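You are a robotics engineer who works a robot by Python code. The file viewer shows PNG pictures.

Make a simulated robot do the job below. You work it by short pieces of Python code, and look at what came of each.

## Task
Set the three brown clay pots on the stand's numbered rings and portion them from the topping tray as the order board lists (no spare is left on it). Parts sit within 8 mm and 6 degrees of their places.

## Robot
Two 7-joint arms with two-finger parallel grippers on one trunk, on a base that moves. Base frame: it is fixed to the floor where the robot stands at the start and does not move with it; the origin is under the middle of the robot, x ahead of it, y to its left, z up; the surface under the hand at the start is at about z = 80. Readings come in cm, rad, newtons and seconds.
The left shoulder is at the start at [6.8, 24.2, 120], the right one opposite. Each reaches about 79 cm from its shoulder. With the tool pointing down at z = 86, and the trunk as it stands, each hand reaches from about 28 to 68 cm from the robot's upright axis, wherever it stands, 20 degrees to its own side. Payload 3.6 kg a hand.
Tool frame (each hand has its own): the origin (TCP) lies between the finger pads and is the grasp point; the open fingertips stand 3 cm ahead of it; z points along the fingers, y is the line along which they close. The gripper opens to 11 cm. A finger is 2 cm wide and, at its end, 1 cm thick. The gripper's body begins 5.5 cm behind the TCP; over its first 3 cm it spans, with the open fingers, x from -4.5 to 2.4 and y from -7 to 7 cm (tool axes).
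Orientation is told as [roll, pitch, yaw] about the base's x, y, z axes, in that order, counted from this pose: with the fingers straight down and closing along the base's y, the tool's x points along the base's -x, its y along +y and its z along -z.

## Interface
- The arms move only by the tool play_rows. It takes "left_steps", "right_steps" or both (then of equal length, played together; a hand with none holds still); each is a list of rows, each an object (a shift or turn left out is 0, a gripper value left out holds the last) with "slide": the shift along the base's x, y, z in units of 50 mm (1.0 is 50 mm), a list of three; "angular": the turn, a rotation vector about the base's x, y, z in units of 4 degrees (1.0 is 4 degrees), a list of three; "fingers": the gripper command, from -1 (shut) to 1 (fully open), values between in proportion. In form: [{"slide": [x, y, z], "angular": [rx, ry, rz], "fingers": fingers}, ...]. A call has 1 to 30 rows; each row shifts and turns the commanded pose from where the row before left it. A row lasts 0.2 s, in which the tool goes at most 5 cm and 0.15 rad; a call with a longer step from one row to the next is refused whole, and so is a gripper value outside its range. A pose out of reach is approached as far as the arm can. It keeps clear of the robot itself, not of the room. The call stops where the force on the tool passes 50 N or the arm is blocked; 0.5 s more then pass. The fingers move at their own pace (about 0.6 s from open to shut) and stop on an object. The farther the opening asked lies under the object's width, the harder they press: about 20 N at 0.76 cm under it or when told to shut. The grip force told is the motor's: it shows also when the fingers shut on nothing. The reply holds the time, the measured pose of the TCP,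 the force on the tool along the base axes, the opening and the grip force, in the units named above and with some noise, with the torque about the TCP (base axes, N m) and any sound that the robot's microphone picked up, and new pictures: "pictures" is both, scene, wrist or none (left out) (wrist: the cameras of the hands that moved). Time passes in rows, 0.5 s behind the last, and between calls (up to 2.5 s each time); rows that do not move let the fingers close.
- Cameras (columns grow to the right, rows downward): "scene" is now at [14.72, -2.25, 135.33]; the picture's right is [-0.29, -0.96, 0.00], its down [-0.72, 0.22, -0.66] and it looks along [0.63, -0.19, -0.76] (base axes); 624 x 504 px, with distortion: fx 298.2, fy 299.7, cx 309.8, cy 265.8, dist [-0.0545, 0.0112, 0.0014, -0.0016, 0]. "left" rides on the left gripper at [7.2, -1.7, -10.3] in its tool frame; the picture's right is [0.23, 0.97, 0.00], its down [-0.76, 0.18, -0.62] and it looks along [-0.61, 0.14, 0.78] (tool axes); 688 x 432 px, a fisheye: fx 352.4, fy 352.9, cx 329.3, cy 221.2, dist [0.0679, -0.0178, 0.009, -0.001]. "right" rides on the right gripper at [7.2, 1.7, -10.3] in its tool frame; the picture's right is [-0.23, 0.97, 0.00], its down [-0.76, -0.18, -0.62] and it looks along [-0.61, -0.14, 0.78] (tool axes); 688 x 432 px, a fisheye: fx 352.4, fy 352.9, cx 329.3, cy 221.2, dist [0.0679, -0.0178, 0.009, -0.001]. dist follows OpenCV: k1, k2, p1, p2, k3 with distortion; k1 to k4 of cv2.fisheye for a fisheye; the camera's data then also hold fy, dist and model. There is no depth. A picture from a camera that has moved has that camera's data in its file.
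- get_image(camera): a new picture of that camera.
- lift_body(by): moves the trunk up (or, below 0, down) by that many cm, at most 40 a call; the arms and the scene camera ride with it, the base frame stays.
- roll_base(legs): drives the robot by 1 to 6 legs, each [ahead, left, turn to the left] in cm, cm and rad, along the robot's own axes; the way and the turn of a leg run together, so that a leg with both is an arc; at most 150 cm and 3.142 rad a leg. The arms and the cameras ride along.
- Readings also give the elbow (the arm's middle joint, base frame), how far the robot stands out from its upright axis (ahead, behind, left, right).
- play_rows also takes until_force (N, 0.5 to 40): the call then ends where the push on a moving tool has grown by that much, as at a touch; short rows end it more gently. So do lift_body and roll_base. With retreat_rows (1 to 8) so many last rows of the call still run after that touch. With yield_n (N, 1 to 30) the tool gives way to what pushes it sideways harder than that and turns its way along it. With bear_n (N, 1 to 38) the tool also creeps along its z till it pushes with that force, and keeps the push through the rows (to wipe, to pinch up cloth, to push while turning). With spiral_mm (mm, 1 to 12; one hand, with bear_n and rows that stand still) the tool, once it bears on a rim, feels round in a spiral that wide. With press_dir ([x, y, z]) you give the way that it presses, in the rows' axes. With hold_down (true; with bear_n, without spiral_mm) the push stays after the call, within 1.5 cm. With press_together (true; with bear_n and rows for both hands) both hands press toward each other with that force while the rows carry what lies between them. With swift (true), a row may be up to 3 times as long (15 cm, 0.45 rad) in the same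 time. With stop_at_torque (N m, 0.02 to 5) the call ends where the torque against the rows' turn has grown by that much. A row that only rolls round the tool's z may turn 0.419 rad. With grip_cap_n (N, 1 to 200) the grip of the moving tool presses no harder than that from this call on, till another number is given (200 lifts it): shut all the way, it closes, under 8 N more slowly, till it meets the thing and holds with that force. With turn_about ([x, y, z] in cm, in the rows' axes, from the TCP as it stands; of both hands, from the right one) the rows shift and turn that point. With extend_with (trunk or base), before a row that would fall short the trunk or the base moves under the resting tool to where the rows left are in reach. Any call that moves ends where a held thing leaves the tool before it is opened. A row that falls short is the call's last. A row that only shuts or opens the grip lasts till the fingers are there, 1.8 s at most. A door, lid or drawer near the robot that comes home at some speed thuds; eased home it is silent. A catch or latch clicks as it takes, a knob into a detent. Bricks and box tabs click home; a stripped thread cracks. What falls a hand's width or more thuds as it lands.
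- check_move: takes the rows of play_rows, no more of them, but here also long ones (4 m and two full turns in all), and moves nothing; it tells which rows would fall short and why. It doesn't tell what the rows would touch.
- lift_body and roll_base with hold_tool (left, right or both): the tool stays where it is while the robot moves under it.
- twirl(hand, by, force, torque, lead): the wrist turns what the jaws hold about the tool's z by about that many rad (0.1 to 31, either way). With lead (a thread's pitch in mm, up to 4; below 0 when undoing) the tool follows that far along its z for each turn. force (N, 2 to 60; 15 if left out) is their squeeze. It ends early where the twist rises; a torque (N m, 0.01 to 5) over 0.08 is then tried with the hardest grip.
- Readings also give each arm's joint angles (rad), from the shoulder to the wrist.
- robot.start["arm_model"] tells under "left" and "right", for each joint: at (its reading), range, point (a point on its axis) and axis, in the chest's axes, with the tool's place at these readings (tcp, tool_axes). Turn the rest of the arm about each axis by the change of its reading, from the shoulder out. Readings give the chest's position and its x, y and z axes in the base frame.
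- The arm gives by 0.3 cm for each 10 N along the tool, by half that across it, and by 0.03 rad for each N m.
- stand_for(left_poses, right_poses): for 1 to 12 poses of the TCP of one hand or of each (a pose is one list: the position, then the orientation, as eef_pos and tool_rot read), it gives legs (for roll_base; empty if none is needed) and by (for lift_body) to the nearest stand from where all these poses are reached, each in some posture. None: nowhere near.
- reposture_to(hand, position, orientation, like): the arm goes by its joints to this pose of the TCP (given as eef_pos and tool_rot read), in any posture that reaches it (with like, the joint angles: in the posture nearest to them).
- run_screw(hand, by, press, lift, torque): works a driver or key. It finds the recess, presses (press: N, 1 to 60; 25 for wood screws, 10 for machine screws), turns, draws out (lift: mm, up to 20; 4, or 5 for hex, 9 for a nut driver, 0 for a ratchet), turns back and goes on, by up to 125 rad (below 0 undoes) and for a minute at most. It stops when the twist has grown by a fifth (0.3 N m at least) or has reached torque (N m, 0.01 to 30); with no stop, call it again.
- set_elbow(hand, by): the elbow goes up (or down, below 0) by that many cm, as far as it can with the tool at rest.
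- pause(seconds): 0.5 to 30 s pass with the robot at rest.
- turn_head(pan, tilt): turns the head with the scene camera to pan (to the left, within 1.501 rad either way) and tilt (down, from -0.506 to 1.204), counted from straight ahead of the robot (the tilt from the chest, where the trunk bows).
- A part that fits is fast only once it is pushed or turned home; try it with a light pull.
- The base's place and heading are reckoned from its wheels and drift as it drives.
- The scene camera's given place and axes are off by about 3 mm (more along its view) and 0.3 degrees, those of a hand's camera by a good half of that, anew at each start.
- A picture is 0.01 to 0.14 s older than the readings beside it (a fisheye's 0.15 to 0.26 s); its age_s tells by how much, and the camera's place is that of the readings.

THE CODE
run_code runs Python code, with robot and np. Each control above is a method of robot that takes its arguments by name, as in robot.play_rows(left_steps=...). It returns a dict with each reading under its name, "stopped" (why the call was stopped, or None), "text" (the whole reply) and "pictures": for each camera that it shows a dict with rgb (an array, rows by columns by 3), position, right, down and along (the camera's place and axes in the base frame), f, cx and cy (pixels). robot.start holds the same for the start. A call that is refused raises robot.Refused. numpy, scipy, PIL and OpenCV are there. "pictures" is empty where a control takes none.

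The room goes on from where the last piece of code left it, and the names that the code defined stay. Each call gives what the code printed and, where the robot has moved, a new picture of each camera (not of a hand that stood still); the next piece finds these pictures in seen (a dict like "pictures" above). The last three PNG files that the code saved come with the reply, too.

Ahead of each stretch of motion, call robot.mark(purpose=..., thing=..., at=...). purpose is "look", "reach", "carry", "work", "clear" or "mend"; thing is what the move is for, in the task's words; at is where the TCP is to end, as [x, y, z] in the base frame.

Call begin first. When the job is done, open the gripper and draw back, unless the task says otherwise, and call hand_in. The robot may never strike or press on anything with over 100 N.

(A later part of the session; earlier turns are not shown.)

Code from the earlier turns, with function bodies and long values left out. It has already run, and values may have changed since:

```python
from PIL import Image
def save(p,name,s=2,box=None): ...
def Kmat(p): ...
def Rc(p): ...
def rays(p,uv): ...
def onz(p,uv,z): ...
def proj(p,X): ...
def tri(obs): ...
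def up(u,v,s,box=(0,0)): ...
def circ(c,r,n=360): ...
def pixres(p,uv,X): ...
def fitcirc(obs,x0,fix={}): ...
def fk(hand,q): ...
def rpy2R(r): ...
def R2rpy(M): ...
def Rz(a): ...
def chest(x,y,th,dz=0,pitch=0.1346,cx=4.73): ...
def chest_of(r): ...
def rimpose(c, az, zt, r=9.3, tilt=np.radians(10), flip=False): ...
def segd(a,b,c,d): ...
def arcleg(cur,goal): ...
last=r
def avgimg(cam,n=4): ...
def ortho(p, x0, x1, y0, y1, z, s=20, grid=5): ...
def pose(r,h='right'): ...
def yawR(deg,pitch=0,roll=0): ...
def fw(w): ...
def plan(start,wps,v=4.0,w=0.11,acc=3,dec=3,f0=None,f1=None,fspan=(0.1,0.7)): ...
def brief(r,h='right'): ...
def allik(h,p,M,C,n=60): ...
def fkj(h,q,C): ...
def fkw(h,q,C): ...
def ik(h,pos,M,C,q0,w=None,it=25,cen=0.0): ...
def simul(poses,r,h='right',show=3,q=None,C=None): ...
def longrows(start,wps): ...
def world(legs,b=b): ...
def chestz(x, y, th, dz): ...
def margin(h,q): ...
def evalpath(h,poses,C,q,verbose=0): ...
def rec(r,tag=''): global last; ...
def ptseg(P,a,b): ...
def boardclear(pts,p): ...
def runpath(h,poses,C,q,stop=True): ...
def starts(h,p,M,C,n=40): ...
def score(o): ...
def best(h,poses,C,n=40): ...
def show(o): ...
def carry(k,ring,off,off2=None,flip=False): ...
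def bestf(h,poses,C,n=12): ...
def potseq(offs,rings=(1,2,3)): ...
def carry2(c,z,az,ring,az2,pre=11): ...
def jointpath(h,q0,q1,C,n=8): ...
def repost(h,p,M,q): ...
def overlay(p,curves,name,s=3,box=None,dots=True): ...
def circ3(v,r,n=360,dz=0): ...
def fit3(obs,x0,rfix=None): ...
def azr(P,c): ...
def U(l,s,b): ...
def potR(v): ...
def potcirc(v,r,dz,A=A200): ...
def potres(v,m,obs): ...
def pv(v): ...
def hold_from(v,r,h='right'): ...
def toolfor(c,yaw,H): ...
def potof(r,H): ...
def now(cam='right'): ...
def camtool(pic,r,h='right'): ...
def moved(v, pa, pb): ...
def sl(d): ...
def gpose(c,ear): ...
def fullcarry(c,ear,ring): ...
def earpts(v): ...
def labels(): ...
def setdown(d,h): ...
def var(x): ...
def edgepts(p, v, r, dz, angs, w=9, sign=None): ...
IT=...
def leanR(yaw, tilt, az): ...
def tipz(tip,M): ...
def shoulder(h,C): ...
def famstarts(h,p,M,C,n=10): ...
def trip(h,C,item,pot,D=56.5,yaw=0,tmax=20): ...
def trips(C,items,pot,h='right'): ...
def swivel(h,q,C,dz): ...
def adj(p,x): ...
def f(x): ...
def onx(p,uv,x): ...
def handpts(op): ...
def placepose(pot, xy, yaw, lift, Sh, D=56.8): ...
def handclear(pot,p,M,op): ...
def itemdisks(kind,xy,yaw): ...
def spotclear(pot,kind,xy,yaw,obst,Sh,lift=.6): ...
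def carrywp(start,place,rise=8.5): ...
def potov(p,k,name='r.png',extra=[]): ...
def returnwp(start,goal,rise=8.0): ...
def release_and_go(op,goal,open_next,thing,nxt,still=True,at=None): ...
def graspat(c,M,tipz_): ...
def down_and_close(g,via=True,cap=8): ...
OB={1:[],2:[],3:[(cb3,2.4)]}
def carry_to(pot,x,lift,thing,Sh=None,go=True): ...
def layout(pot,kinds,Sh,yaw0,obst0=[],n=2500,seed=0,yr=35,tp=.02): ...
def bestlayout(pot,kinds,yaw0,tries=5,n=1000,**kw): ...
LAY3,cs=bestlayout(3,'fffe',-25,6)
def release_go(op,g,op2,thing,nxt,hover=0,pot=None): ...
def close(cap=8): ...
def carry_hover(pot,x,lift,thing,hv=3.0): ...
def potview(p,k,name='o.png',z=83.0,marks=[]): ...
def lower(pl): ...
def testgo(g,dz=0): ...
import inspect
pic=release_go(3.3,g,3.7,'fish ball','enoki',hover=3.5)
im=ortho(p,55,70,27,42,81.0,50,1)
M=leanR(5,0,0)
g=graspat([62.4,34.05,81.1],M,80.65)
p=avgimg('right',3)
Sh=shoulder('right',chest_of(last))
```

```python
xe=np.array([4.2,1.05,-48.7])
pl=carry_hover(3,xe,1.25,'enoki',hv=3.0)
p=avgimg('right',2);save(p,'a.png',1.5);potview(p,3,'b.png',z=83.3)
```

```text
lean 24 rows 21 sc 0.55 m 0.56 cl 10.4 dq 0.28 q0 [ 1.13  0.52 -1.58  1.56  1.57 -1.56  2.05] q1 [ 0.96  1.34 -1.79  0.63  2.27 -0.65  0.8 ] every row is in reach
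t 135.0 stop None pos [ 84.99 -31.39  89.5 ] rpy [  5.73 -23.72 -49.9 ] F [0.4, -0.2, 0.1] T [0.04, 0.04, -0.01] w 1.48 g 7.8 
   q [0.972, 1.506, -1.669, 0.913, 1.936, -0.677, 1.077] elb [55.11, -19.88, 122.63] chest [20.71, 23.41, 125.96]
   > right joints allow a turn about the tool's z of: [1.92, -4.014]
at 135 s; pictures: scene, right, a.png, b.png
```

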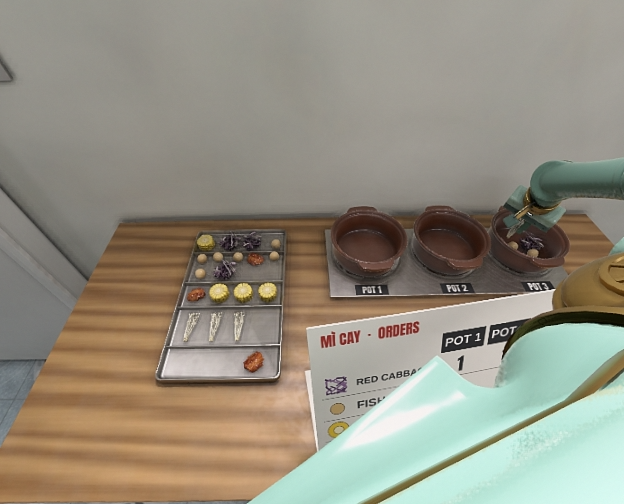

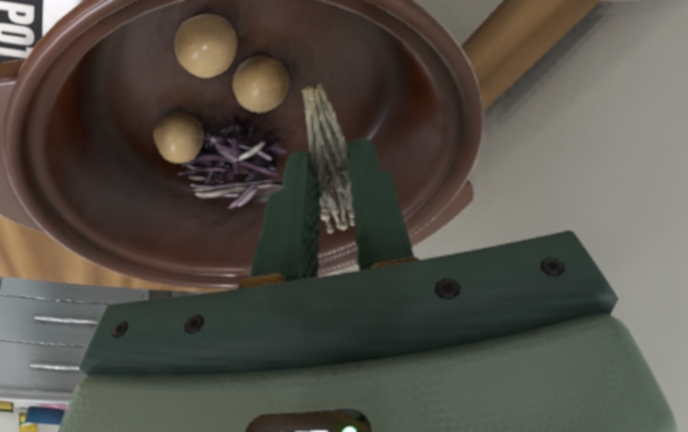

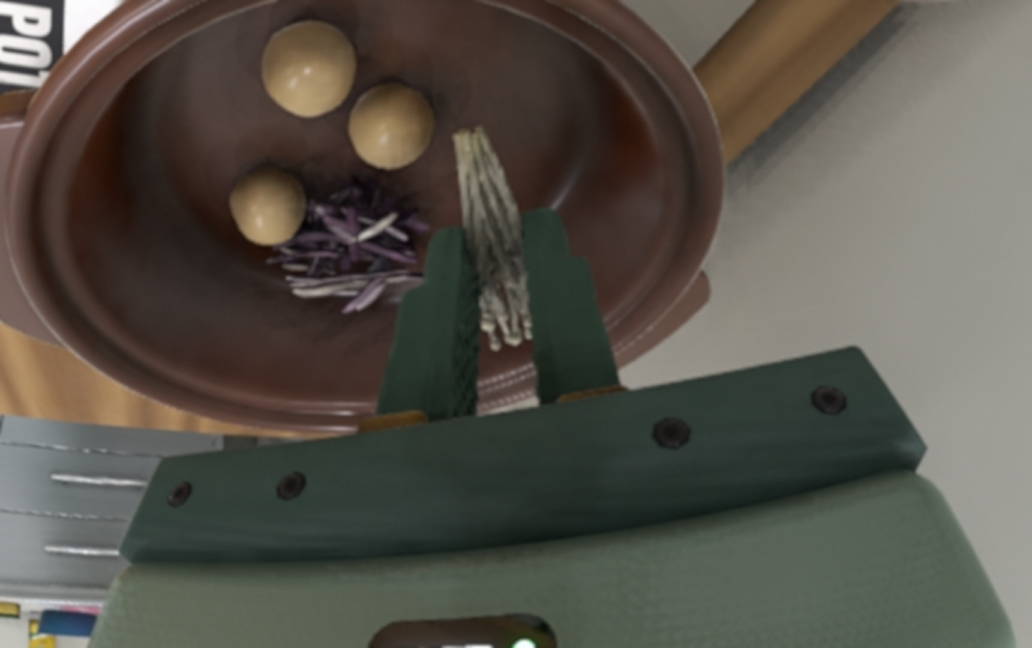

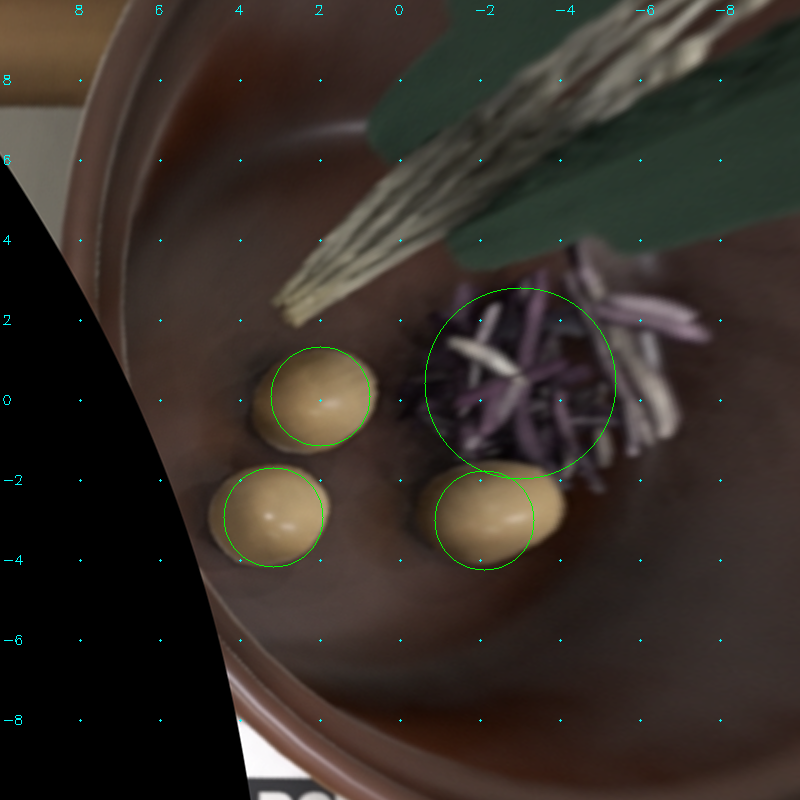

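```python
r=lower(pl)
p=avgimg('right',2);save(p,'a.png',1.5)
```

```text
t 136.1 stop None pos [ 86.02 -32.24  86.58] rpy [  5.21 -23.15 -49.79] F [0.9, -0.8, 1.9] T [0.0, -0.02, -0.03] w 1.45 g 7.7 
   q [0.867, 1.344, -1.634, 0.627, 2.187, -0.679, 0.833] elb [57.19, -17.15, 118.75] chest [20.71, 23.43, 125.96]
   > right joints allow a turn about the tool's z of: [2.269, -3.84]
at 136 s; pictures: scene, right, a.png
```

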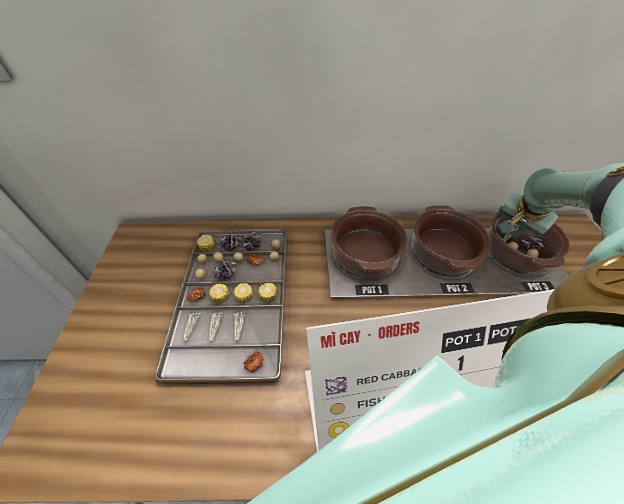

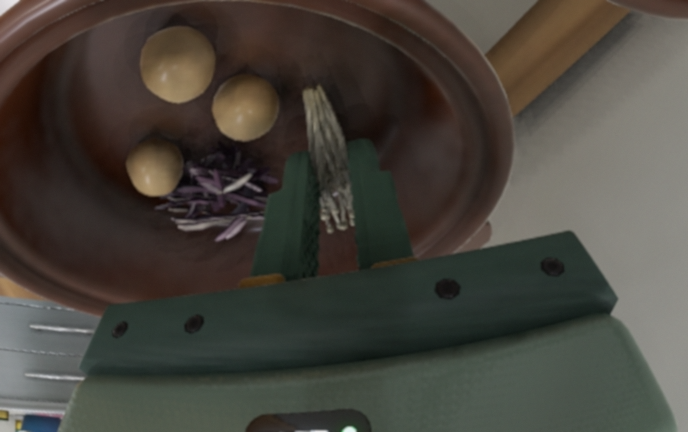

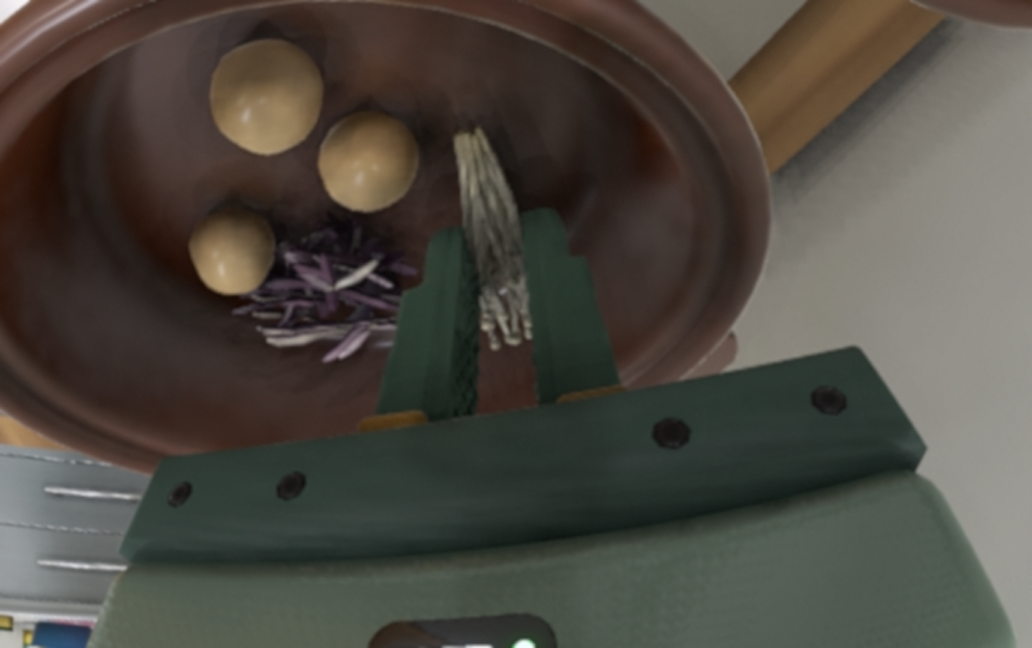

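```python
M=leanR(3,0,0);g=graspat([62.4,39.55,81.1],M,80.72)
pic=release_go(2.8,g,3.7,'enoki','enoki',hover=0)
potview(pic,3,'a.png',z=82.8)
close()
p=avgimg('right',2);save(p,'b.png',1.5)
p=avgimg('scene',4);save(p,'c.png',6,(470,180,600,290))
```

```text
rows 23 sc 0.43 m 0.59 cl 9.4 dq 0.25 q0 [ 0.87  1.34 -1.64  0.63  2.18 -0.68  0.84] q1 [ 1.12  0.35 -1.51  1.37  1.57 -1.61  2.06] every row is in reach
t 142.4 stop None pos [62.55 39.53 83.52] rpy [ 0.17 -0.06  2.98] F [-0.4, -0.2, 0.0] T [0.0, 0.01, 0.0] w 3.69 g 0.0 
   q [1.112, 0.358, -1.504, 1.379, 1.566, -1.611, 2.059] elb [61.73, 11.39, 110.03] chest [20.78, 23.51, 125.92]
   > right joints allow a turn about the tool's z of: [0.873, -5.061]
   aim [62.4  39.55 83.72]
t 144.0 stop None pos [62.65 39.27 83.66] rpy [0.17 0.06 3.04] F [-0.1, -0.1, 1.7] T [-0.03, 0.04, -0.02] w 1.49 g 7.5 
   q [1.114, 0.358, -1.503, 1.379, 1.569, -1.614, 2.058] elb [61.73, 11.39, 110.03] chest [20.78, 23.52, 125.92]
   > right joints allow a turn about the tool's z of: [0.873, -5.061]
at 144 s; pictures: scene, right, a.png, b.png, c.png
```

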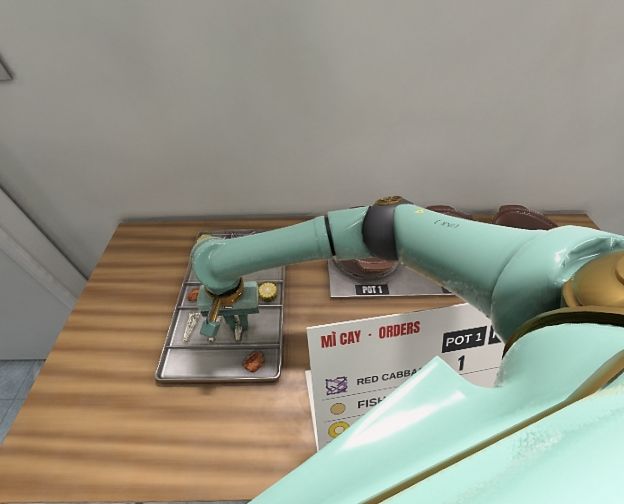

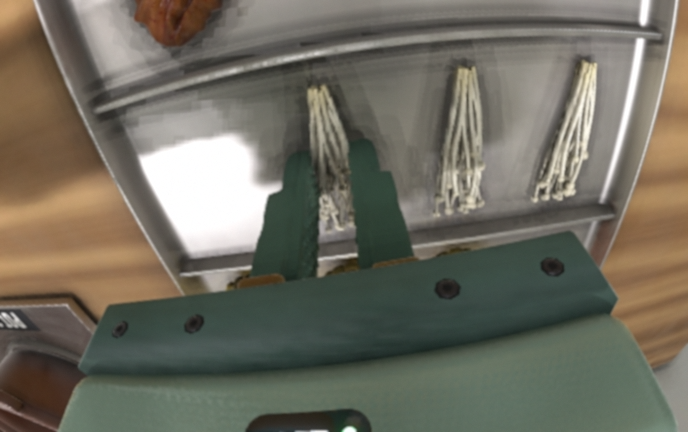

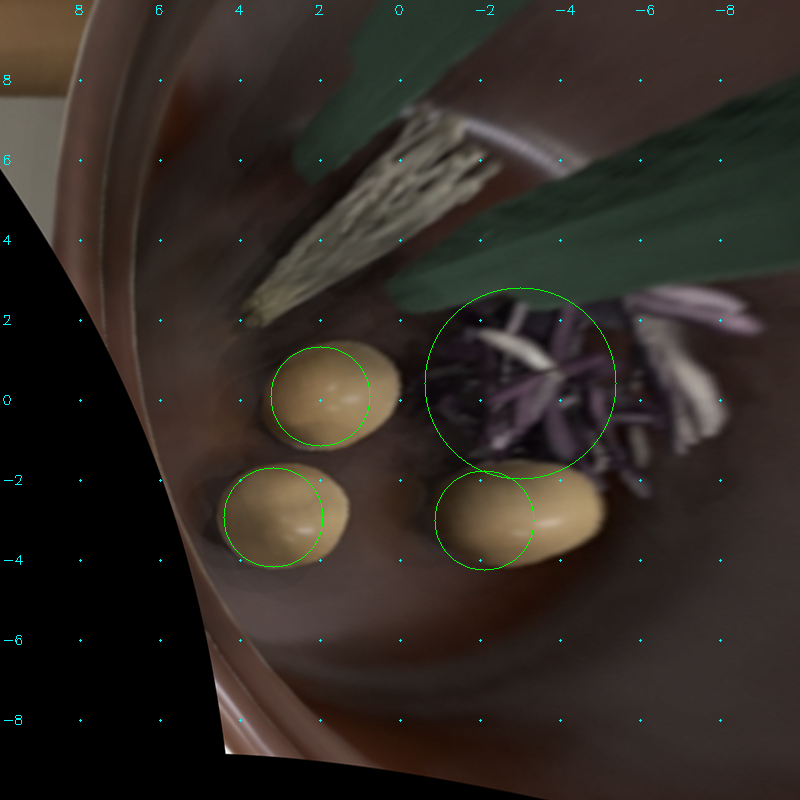

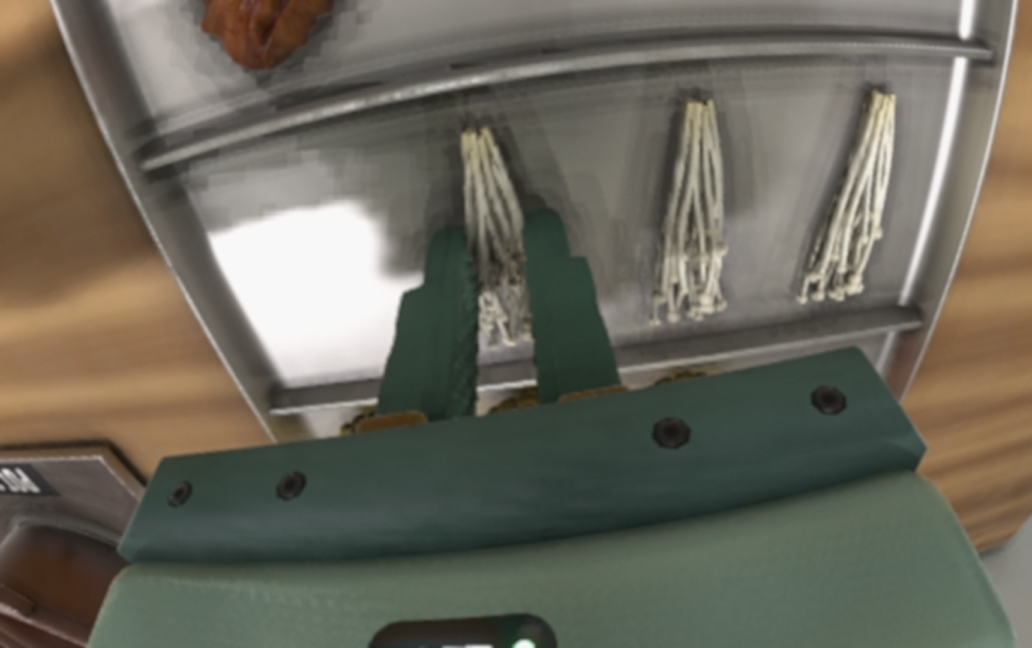

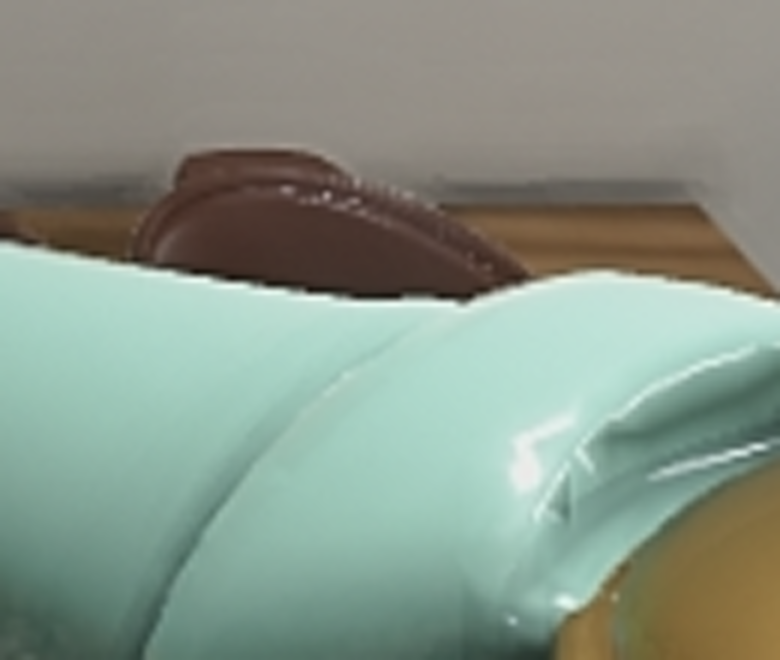

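```python
xe=np.array([3.9,0.9,-48.])
Sh=shoulder('right',chest_of(last));pl=placepose(3,xe[:2],xe[2],2.6,Sh);t=pl[2];pl=pl[:2]
rows,ps=plan(pose(last),carrywp(pose(last),pl),v=4.6,acc=3,dec=6)
o=runpath('right',ps,chest_of(last),np.array(last['right_joint angles']));cm_=robot.check_move(right_steps=rows)['text']
print(t,len(rows),show(o),cm_,handclear(3,*pl,2.8)[0]);assert o['cl']>8.8 and cm_.startswith('every')
robot.mark(purpose='carry',thing='enoki',at=[float(a) for a in pl[0]])
r=rec(robot.play_rows(right_steps=rows),'carry');brief(r)
p=avgimg('right',2);save(p,'a.png',1.5);potview(p,3,'b.png',z=82.8)
```

```text
24 24 sc 0.41 m 0.59 cl 9.3 dq 0.16 q0 [ 1.11  0.36 -1.5   1.38  1.57 -1.61  2.06] q1 [ 0.94  1.41 -1.7   0.72  2.13 -0.67  0.88] every row is in reach 1.3867928472235809
t 149.2 stop None pos [ 85.54 -32.26  87.95] rpy [  5.67 -23.61 -49.5 ] F [-0.4, -0.9, 1.2] T [0.03, 0.02, -0.01] w 1.5 g 7.6 
   q [0.869, 1.424, -1.595, 0.756, 2.079, -0.67, 0.915] elb [56.21, -18.73, 120.57] chest [20.77, 23.49, 125.92]
   > right joints allow a turn about the tool's z of: [2.094, -3.84]
at 149 s; pictures: scene, right, a.png, b.png
```

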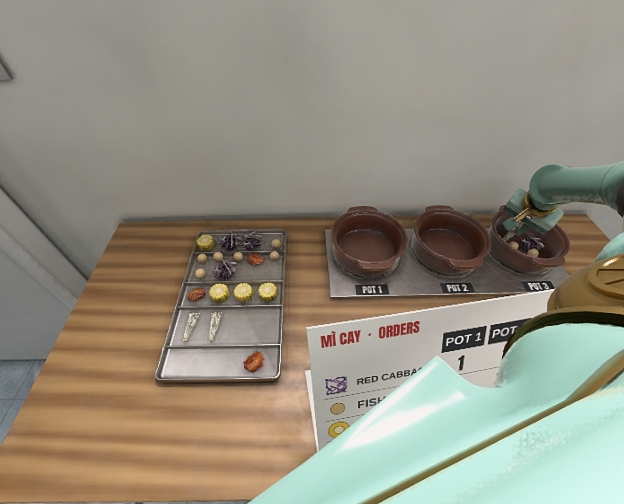

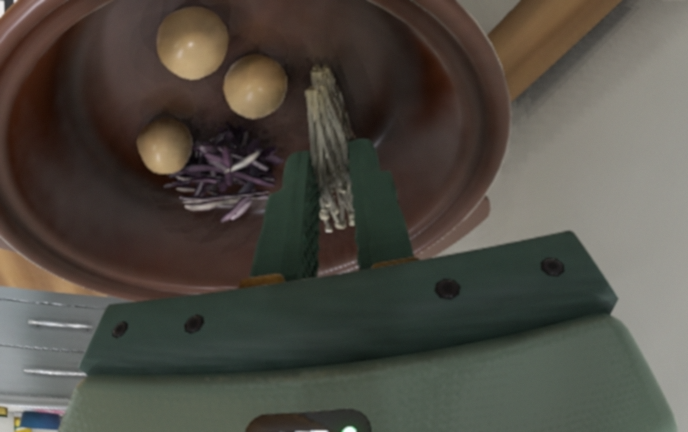

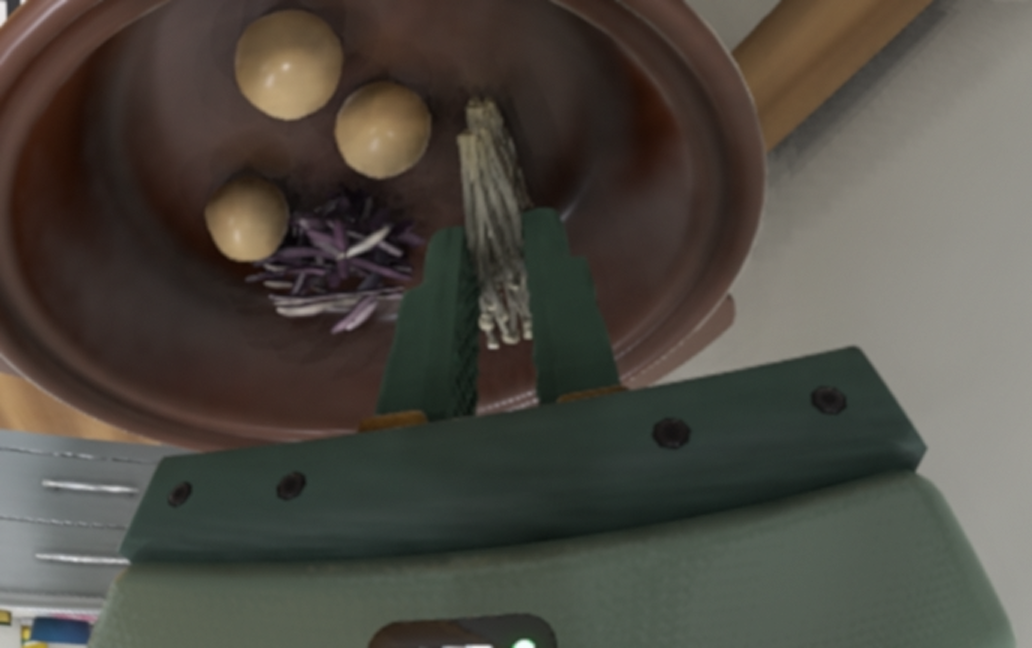

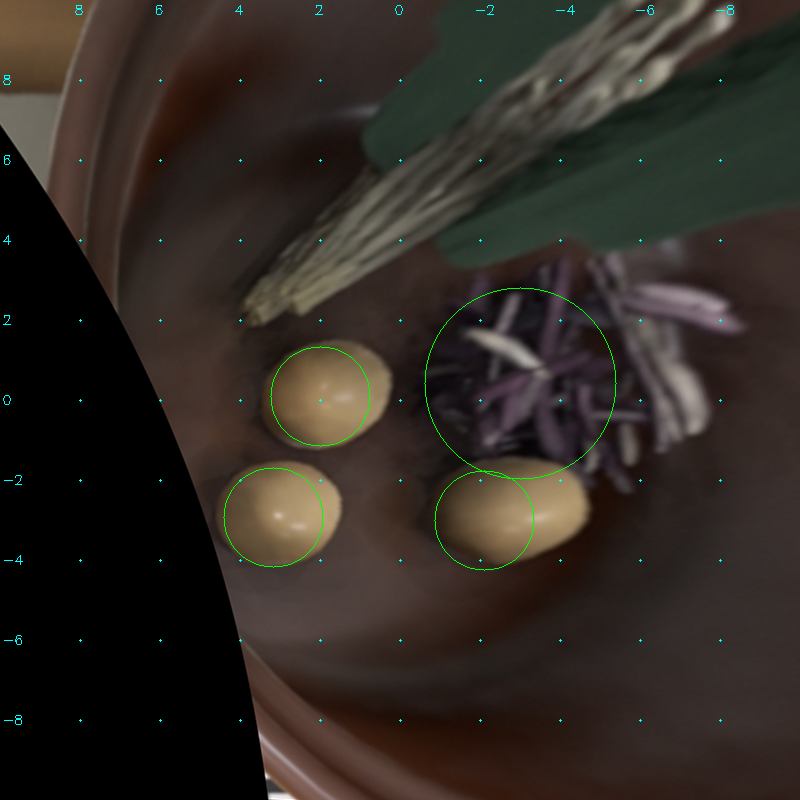

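```python
print(IT)
print({k:v for k,v in last.items() if k not in ('pictures','text')})
p=avgimg('left',2);save(p,'a.png',1.5)
```

```text
{'fA': (55, 49.7), 'cA': (54.8, 43.5), 'kA': (54, 35.3), 'e4': (62, 50.2), 'e3': (62, 45), 'e2': (62, 39.5), 'e1': (62, 34.2), 'kC': (70.5, 50.7), 'n3': (70.5, 45), 'n2': (70.5, 39.2), 'n1': (70.5, 33.3), 'f3': (77, 50.8), 'cD': (77, 45), 'f2': (77, 37.6), 'f1': (77, 33.2), 'f7': (82, 51.4), 'f6': (82, 47.3), 'f5': (82, 42), 'kD': (81.5, 37.4), 'f4': (82, 32.5), 'n4': (86.5, 51), 'c4': (86.5, 45), 'c3': (86.5, 39), 'f8': (86.5, 32.2)}
{'stopped': None, 'clock': 149.2, 'left_eef_pos': [28.05, 68.07, 120.12], 'left_tool_rot': [-0.003, 0.0, 0.573], 'left_contact_force': [0.3, 0.6, 0.3], 'left_torque': [0.03, -0.01, 0.0], 'left_width': 11.04, 'left_gripper_force': 0.0, 'left_joint angles': [1.871, 1.314, -1.316, 2.192, 2.845, -2.454, 1.892], 'left_elbow': [2.02, 75.34, 128.79], 'right_eef_pos': [85.54, -32.26, 87.95], 'right_tool_rot': [0.099, -0.412, -0.864], 'right_contact_force': [-0.4, -0.9, 1.2], 'right_torque': [0.03, 0.02, -0.01], 'right_width': 1.5, 'right_gripper_force': 7.6, 'right_joint angles': [0.869, 1.424, -1.595, 0.756, 2.079, -0.67, 0.915], 'right_elbow': [56.21, -18.73, 120.57], "right joints allow a turn about the tool's z of": [2.094, -3.84], 'trunk travel left (down, up)': [-37.4, 38.9], 'robot x, y, heading': [18.04, 21.77, 0.57], 'stands out': [39.1, 29.6, 60.5, 84.3], 'chest position': [20.77, 23.49, 125.92], 'chest axes': [[0.8374, 0.5391, -0.0904], [-0.5413, 0.8408, 0.0], [0.076, 0.049, 0.9959]], 'head pan, tilt': [-0.6, 0.88]}
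at 149 s; pictures: a.png
```

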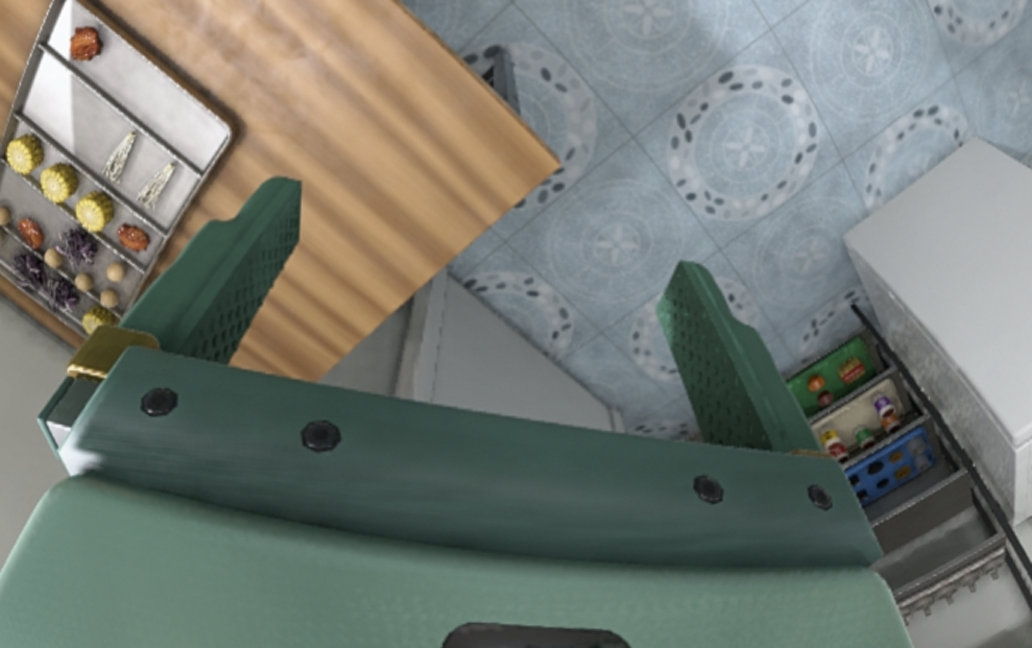

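```python
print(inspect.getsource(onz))
for u,z in [((497,47),0),((510,47),0),((560,168),80),((403,3),80),((320,381),80),((846,238),90),((975,140),90),((853,306),0)]:
    print(u,onz(p,(u[0]/1.5,u[1]/1.5),z))
save(p,'a.png',5,(280,0,420,140))
print(robot.start['stands out'])
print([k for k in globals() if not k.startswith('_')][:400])
```

```text
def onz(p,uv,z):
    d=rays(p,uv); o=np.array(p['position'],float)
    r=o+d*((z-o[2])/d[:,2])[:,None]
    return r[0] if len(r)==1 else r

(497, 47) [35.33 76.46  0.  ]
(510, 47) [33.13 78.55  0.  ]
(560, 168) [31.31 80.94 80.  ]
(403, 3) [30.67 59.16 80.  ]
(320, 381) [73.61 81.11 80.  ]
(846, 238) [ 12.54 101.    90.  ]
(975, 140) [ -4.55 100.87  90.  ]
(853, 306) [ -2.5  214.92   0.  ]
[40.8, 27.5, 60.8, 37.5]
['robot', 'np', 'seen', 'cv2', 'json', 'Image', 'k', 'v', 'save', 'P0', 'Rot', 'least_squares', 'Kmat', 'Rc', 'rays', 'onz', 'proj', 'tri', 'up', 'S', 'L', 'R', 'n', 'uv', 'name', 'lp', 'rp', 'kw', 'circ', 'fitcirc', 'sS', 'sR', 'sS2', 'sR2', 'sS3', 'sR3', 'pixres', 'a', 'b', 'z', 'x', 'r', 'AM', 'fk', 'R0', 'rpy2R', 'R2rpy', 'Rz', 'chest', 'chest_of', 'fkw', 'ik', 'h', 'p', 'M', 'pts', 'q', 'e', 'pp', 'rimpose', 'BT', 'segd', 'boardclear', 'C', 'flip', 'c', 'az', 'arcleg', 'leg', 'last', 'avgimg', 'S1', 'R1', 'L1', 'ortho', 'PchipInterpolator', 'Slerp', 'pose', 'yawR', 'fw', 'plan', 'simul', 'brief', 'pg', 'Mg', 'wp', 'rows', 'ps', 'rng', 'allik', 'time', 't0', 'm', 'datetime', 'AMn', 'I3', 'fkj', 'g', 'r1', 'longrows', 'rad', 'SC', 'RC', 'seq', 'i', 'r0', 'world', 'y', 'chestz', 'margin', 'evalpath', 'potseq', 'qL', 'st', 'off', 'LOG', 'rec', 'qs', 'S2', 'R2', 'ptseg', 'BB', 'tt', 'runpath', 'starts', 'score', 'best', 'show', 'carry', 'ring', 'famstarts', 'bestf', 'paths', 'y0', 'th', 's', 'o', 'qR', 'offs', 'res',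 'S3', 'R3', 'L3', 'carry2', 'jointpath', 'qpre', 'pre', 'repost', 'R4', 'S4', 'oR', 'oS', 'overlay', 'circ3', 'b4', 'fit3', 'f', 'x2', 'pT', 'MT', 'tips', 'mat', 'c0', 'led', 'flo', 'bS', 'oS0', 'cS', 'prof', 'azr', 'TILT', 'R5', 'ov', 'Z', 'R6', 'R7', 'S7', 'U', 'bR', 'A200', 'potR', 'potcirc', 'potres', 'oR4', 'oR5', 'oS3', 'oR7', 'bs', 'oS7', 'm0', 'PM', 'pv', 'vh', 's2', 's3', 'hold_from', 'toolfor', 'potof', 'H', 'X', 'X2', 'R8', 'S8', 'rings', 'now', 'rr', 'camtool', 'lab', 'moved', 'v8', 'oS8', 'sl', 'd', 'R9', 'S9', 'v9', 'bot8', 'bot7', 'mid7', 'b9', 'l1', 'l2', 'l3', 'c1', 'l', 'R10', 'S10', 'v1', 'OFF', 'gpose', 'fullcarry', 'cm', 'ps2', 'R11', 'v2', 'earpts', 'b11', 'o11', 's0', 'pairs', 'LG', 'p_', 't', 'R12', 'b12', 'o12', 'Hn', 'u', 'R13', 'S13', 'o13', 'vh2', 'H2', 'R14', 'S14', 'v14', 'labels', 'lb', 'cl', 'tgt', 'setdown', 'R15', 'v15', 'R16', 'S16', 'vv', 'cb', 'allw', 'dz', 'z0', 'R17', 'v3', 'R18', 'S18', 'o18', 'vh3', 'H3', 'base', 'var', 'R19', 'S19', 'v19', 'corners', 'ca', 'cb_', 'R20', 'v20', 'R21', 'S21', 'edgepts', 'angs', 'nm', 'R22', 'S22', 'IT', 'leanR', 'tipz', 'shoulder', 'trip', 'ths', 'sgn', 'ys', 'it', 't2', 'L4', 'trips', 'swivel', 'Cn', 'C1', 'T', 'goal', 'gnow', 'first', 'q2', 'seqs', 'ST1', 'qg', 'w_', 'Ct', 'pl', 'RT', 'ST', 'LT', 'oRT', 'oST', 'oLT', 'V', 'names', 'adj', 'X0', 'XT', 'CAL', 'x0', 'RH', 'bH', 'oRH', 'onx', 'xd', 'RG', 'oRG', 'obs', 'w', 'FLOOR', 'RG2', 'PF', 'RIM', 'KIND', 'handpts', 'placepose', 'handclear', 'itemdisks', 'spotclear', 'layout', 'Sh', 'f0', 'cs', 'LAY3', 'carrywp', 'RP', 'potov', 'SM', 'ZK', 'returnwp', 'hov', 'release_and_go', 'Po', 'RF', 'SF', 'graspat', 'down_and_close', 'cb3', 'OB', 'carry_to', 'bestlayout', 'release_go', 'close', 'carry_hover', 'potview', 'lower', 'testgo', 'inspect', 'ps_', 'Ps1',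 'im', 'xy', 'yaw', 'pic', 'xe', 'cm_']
at 149 s; pictures: a.png
```

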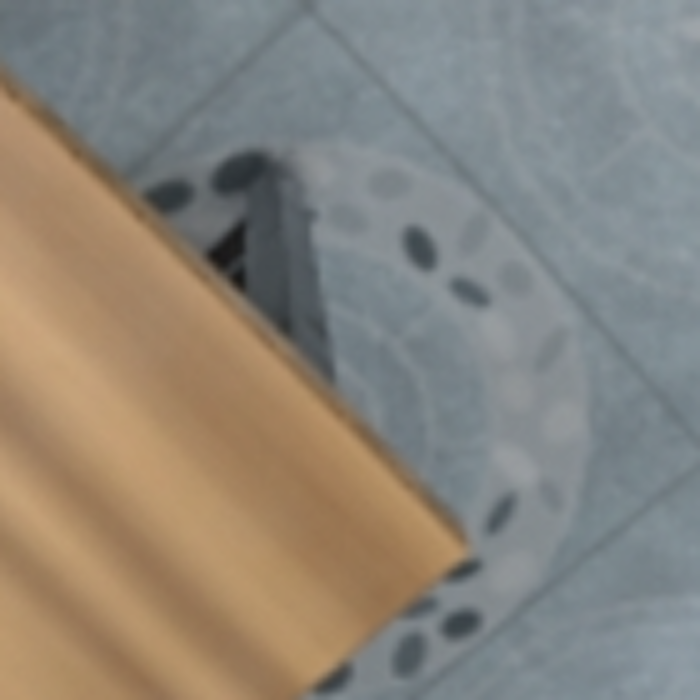

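```python
print(onz(p,(846/1.5,238/1.5),0),onz(p,(975/1.5,140/1.5),0))
IT2={'cD':(77.5,44.7,0),'c3':(87.2,39.1,0),'f3':(77.3,50.8,0),'f5':(82.4,41.85,0),'f6':(82.75,47.3,0),'f7':(82.3,51.35,0),'f8':(86.8,32.2,90),'n1':(70.95,33.35,90),'n2':(70.95,39.15,40),'n3':(71,44.9,40),'kD':(81.7,37.4,0),'kC':(71.1,50.7,0),'kA':(53.9,35.4,0),'e3':(62.4,45,0)}
def gp(name,Sh,yaw=None,tip=80.9,D=57.2):
    x,y,yw=IT2[name];yw=yw if yaw is None else yaw;az=np.degrees(np.arctan2(y-Sh[1],x-Sh[0]))
    for t in (0,4,8,12,16,20,24):
        M=leanR(yw,t,az);g=graspat([x,y,81.6],M,tip)
        if np.linalg.norm(g[0]-19*M[:,2]-Sh)<D: break
    return g,t
C0=chest_of(last);q0=np.array(last['right_joint angles'])
for dy in (10,12,14,16,18):
    C=(C0[0]+[0,dy,0],C0[1]);Sh=shoulder('right',C)
    g,t=gp('cD',Sh);hv=(g[0]-g[1][:,2]*8-[0,dy,0],g[1])
    wp=returnwp(pose(last),hv);rows,ps=plan(pose(last),wp,v=4.7);o=runpath('right',ps,C0,q0);q=o['Q'][-1]
    cl=min(boardclear(*(lambda a:(a[2],a[0]))(fkw('right',q,(C0[0]+[0,d,0],C0[1])))) for d in np.linspace(0,dy,8))
    print('dy',dy,'Sh',Sh,'to hover cl %.1f drive cl %.1f'%(o['cl'],cl));cur=(hv[0]+[0,dy,0],hv[1]);out=[]
    for nm,pot,xy,yw in [('cD',2,(3.5,-1),-20),('f5',2,(0,0),-20),('f3',2,(-3,0),-20),('n2',2,(0,3),10),('n1',2,(0,-3),30),('kD',2,(-3,2),-20),('c3',1,(3.5,0),0),('f6',1,(0,0),0),('f7',1,(-3,0),0),('f8',1,(0,3),40),('n3',1,(0,-3),20),('e3',1,(0,0),0),('kC',1,(0,0),0)]:
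        g,t=gp(nm,Sh);pl=placepose(pot,np.array(xy),yw,.6,Sh)
        ps=plan(cur,returnwp(cur,g) if out else [g],v=4.7)[1]+plan(g,carrywp(g,pl[:2]),v=4.6)[1];o=runpath('right',ps,C,q)
        if o is None: out.append(nm+' none');cur=pl[:2];continue
        q=o['Q'][-1];cur=pl[:2];out.append('%s %d/%d m%.2f cl%.1f'%(nm,t,pl[2],o['m'],o['cl']))
    print('   ',' | '.join(out))
```

```text
[-10.2  186.34   0.  ] [-65.3  185.93   0.  ]
dy 10 Sh [ 35.49  14.2  125.76] to hover cl 13.5 drive cl 13.5
    cD 0/12 m0.75 cl11.2 | f5 8/4 m0.68 cl11.3 | f3 12/0 m0.61 cl10.3 | n2 0/0 m0.61 cl9.9 | n1 0/8 m0.69 cl9.6 | kD 0/0 m0.69 cl11.0 | c3 16/0 m0.69 cl10.4 | f6 16/0 m0.75 cl10.0 | f7 24/0 m0.71 cl9.0 | f8 8/0 m0.89 cl10.1 | n3 0/0 m0.84 cl8.7 | e3 0/0 m0.66 cl7.6 | kC 0/0 m0.63 cl8.8
dy 12 Sh [ 35.49  16.2  125.76] to hover cl 13.5 drive cl 13.5
    cD 0/16 m0.79 cl11.4 | f5 4/4 m0.61 cl11.7 | f3 8/0 m0.53 cl10.8 | n2 0/0 m0.53 cl10.4 | n1 0/8 m0.60 cl10.3 | kD 0/0 m0.60 cl11.5 | c3 12/0 m0.61 cl11.3 | f6 12/0 m0.78 cl10.8 | f7 20/0 m0.74 cl9.9 | f8 4/0 m0.82 cl11.0 | n3 0/0 m0.91 cl9.5 | e3 0/0 m0.67 cl8.5 | kC 0/0 m0.71 cl9.4
dy 14 Sh [ 35.49  18.2  125.76] to hover cl 13.5 drive cl 13.5
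    cD 0/20 m0.81 cl11.6 | f5 4/8 m0.61 cl12.0 | f3 4/0 m0.44 cl11.4 | n2 0/4 m0.44 cl10.8 | n1 0/12 m0.59 cl11.1 | kD 0/0 m0.52 cl12.0 | c3 12/0 m0.52 cl11.8 | f6 12/0 m0.86 cl11.4 | f7 16/0 m0.78 cl11.0 | f8 4/0 m0.87 cl11.6 | n3 0/0 m0.87 cl10.6 | e3 0/0 m0.63 cl9.8 | kC 0/0 m0.80 cl10.5
dy 16 Sh [ 35.49  20.2  125.76] to hover cl 13.6 drive cl 13.6
    cD 0/20 m0.70 cl11.8 | f5 0/12 m0.63 cl12.3 | f3 0/4 m0.43 cl11.8 | n2 0/8 m0.43 cl11.5 | n1 0/16 m0.58 cl12.0 | kD 0/0 m0.40 cl12.7 | c3 8/0 m0.40 cl12.7 | f6 8/0 m0.86 cl12.4 | f7 12/0 m0.80 cl12.1 | f8 4/0 m0.90 cl12.6 | n3 0/0 m0.84 cl12.1 | e3 0/0 m0.58 cl11.6 | kC 0/0 m0.87 cl12.0
dy 18 Sh [ 35.49  22.2  125.76] to hover cl 13.6 drive cl 13.6
    cD 0/24 m0.71 cl11.9 | f5 0/16 m0.65 cl12.5 | f3 0/8 m0.43 cl12.1 | n2 0/8 m0.43 cl12.3 | n1 0/20 m0.52 cl13.1 | kD 0/4 m0.36 cl13.6 | c3 8/0 m0.36 cl13.6 | f6 4/0 m0.76 cl13.5 | f7 8/0 m0.82 cl13.2 | f8 0/0 m0.82 cl13.7 | n3 0/0 m0.75 cl13.9 | e3 0/0 m0.54 cl13.8 | kC 0/0 m0.81 cl14.0
at 149 s; pictures: none, as the robot has not moved
```

```python
dy=15.0
C=(C0[0]+[0,dy,0],C0[1]);Sh=shoulder('right',C);g,t=gp('cD',Sh);print(g,t)
hv=(g[0]-g[1][:,2]*7.6-[0,dy,0],g[1])
wp=returnwp(pose(last),hv);rows,ps=plan(pose(last),wp,v=4.7,acc=3,dec=4,f0=fw(2.8),f1=fw(6.5),fspan=(.3,.7))
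o=runpath('right',ps,C0,q0);cm_=robot.check_move(right_steps=rows)['text'];print(show(o),cm_,[w[0] for w in wp]);assert o['cl']>9.3 and cm_.startswith('every')
robot.mark(purpose='clear',thing='enoki',at=[float(a) for a in wp[0][0]])
rec(robot.play_rows(right_steps=[{'fingers':fw(2.8)}]),'open');pic=avgimg('right',2)
robot.mark(purpose='reach',thing='red cabbage',at=[float(a) for a in g[0]])
r=rec(robot.play_rows(right_steps=rows),'go');brief(r)
save(pic,'a.png',1.5);Sb=avgimg('scene',6);Rb=avgimg('right',4);save(Sb,'b.png',2)
```

```text
(array([77.5, 44.7, 83.9]), array([[-1.,  0.,  0.],
       [ 0.,  1.,  0.],
       [ 0.,  0., -1.]])) 0
sc 0.93 m 0.73 cl 13.4 dq 0.19 q0 [ 0.87  1.43 -1.6   0.76  2.07 -0.67  0.92] q1 [ 1.24  0.63 -1.37  1.29  1.79 -1.72  1.74] every row is in reach [array([ 83.58, -30.86,  93.3 ]), array([ 82.67, -12.69,  95.5 ]), array([80.24, 12.74, 95.  ]), array([77.5, 29.7, 91.5])]
t 153.9 stop None pos [77.44 29.63 91.43] rpy [0.   0.11 0.29] F [0.4, 0.1, 0.0] T [0.01, -0.04, 0.03] w 6.47 g 0.1 
   q [1.225, 0.628, -1.34, 1.285, 1.78, -1.735, 1.738] elb [64.81, 4.3, 115.0] chest [20.6, 23.41, 126.11]
   > right joints allow a turn about the tool's z of: [1.222, -4.712]
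at 154 s; pictures: scene, right, a.png, b.png
```

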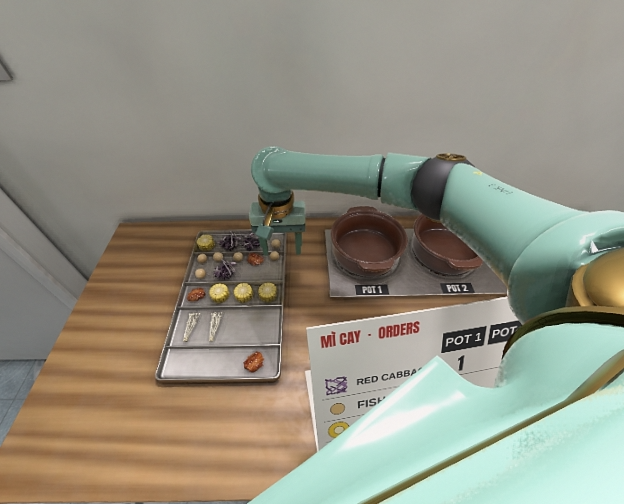

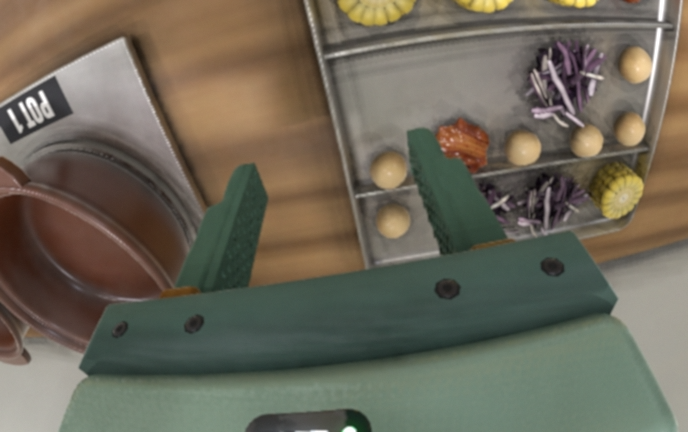

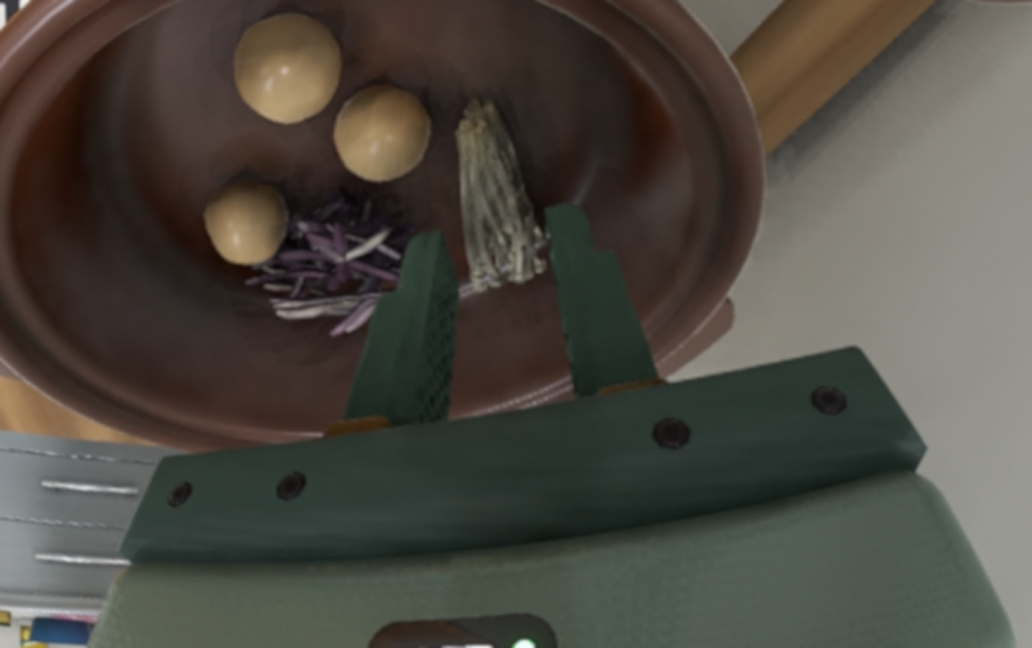

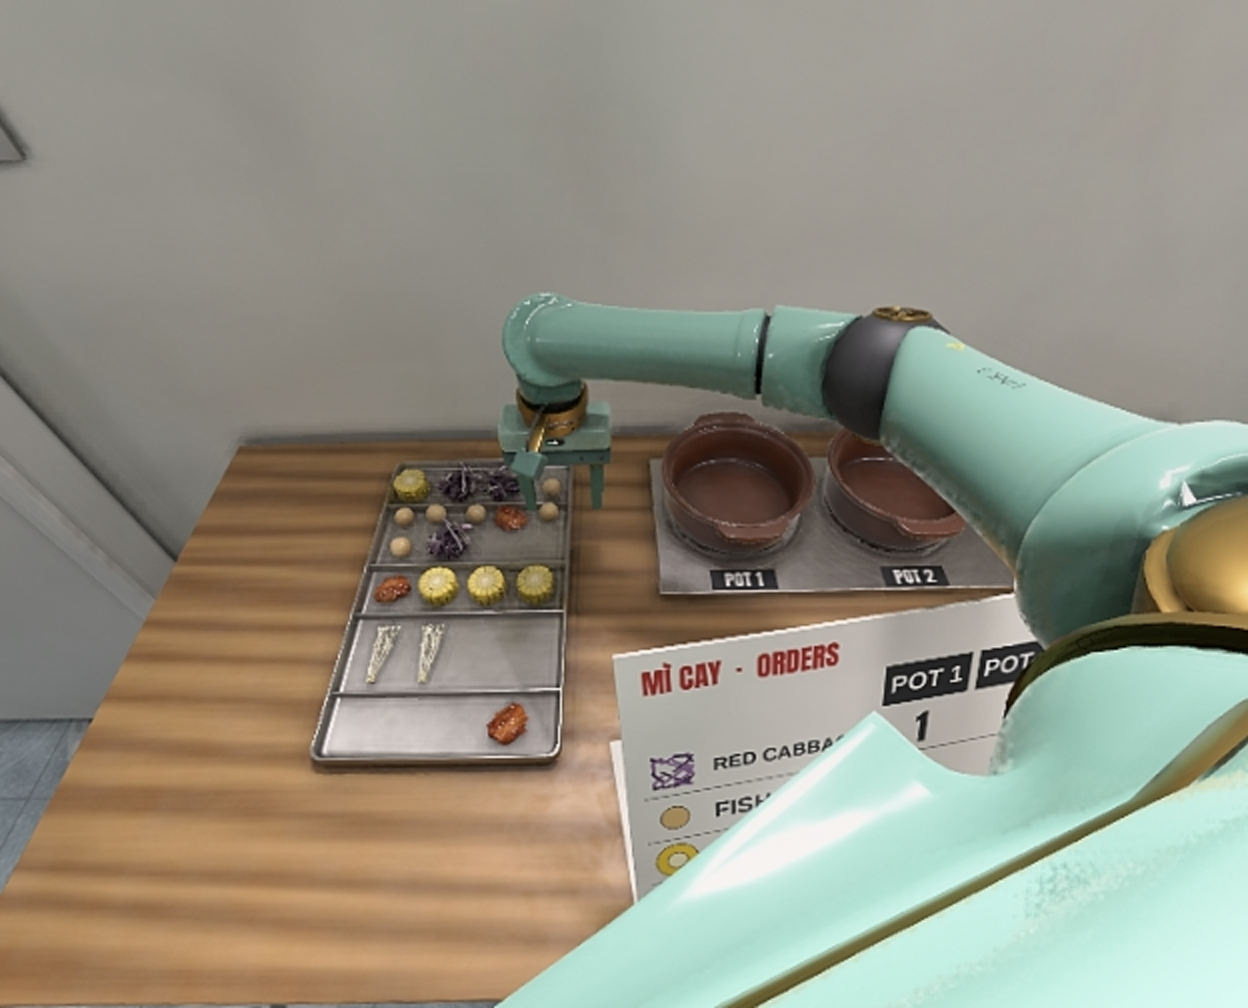

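```python
cur=last['robot x, y, heading'];leg=arcleg(cur,[cur[0]-0.1,cur[1]+dy,cur[2]]);print(leg)
r=rec(robot.roll_base(legs=[leg]),'drive');brief(r);print(r['robot x, y, heading'])
Sa=avgimg('scene',6);Ra=avgimg('right',4)
a=ortho(Sb,45,95,-25,60,80.5,12,5);b=ortho(Sa,45,95,-25,60,80.5,12,5);Image.fromarray(np.vstack([a,b])).save('a.png')
a=ortho(Rb,70,92,28,55,81.6,30,2);b=ortho(Ra,70,92,28,55,81.6,30,2);Image.fromarray(np.hstack([a,b])).save('b.png')
```

```text
[8.010290633493309, 12.682477832307427, 0.0]
t 156.0 stop None pos [77.4  44.46 91.35] rpy [0.   0.11 0.17] F [0.7, -1.2, -0.5] T [0.02, -0.01, 0.0] w 6.47 g 0.0 
   q [1.225, 0.628, -1.34, 1.286, 1.778, -1.733, 1.738] elb [64.56, 19.19, 115.32] chest [20.75, 38.26, 125.93]
[17.84, 36.52, 0.567]
at 156 s; pictures: scene, right, left, a.png, b.png
```

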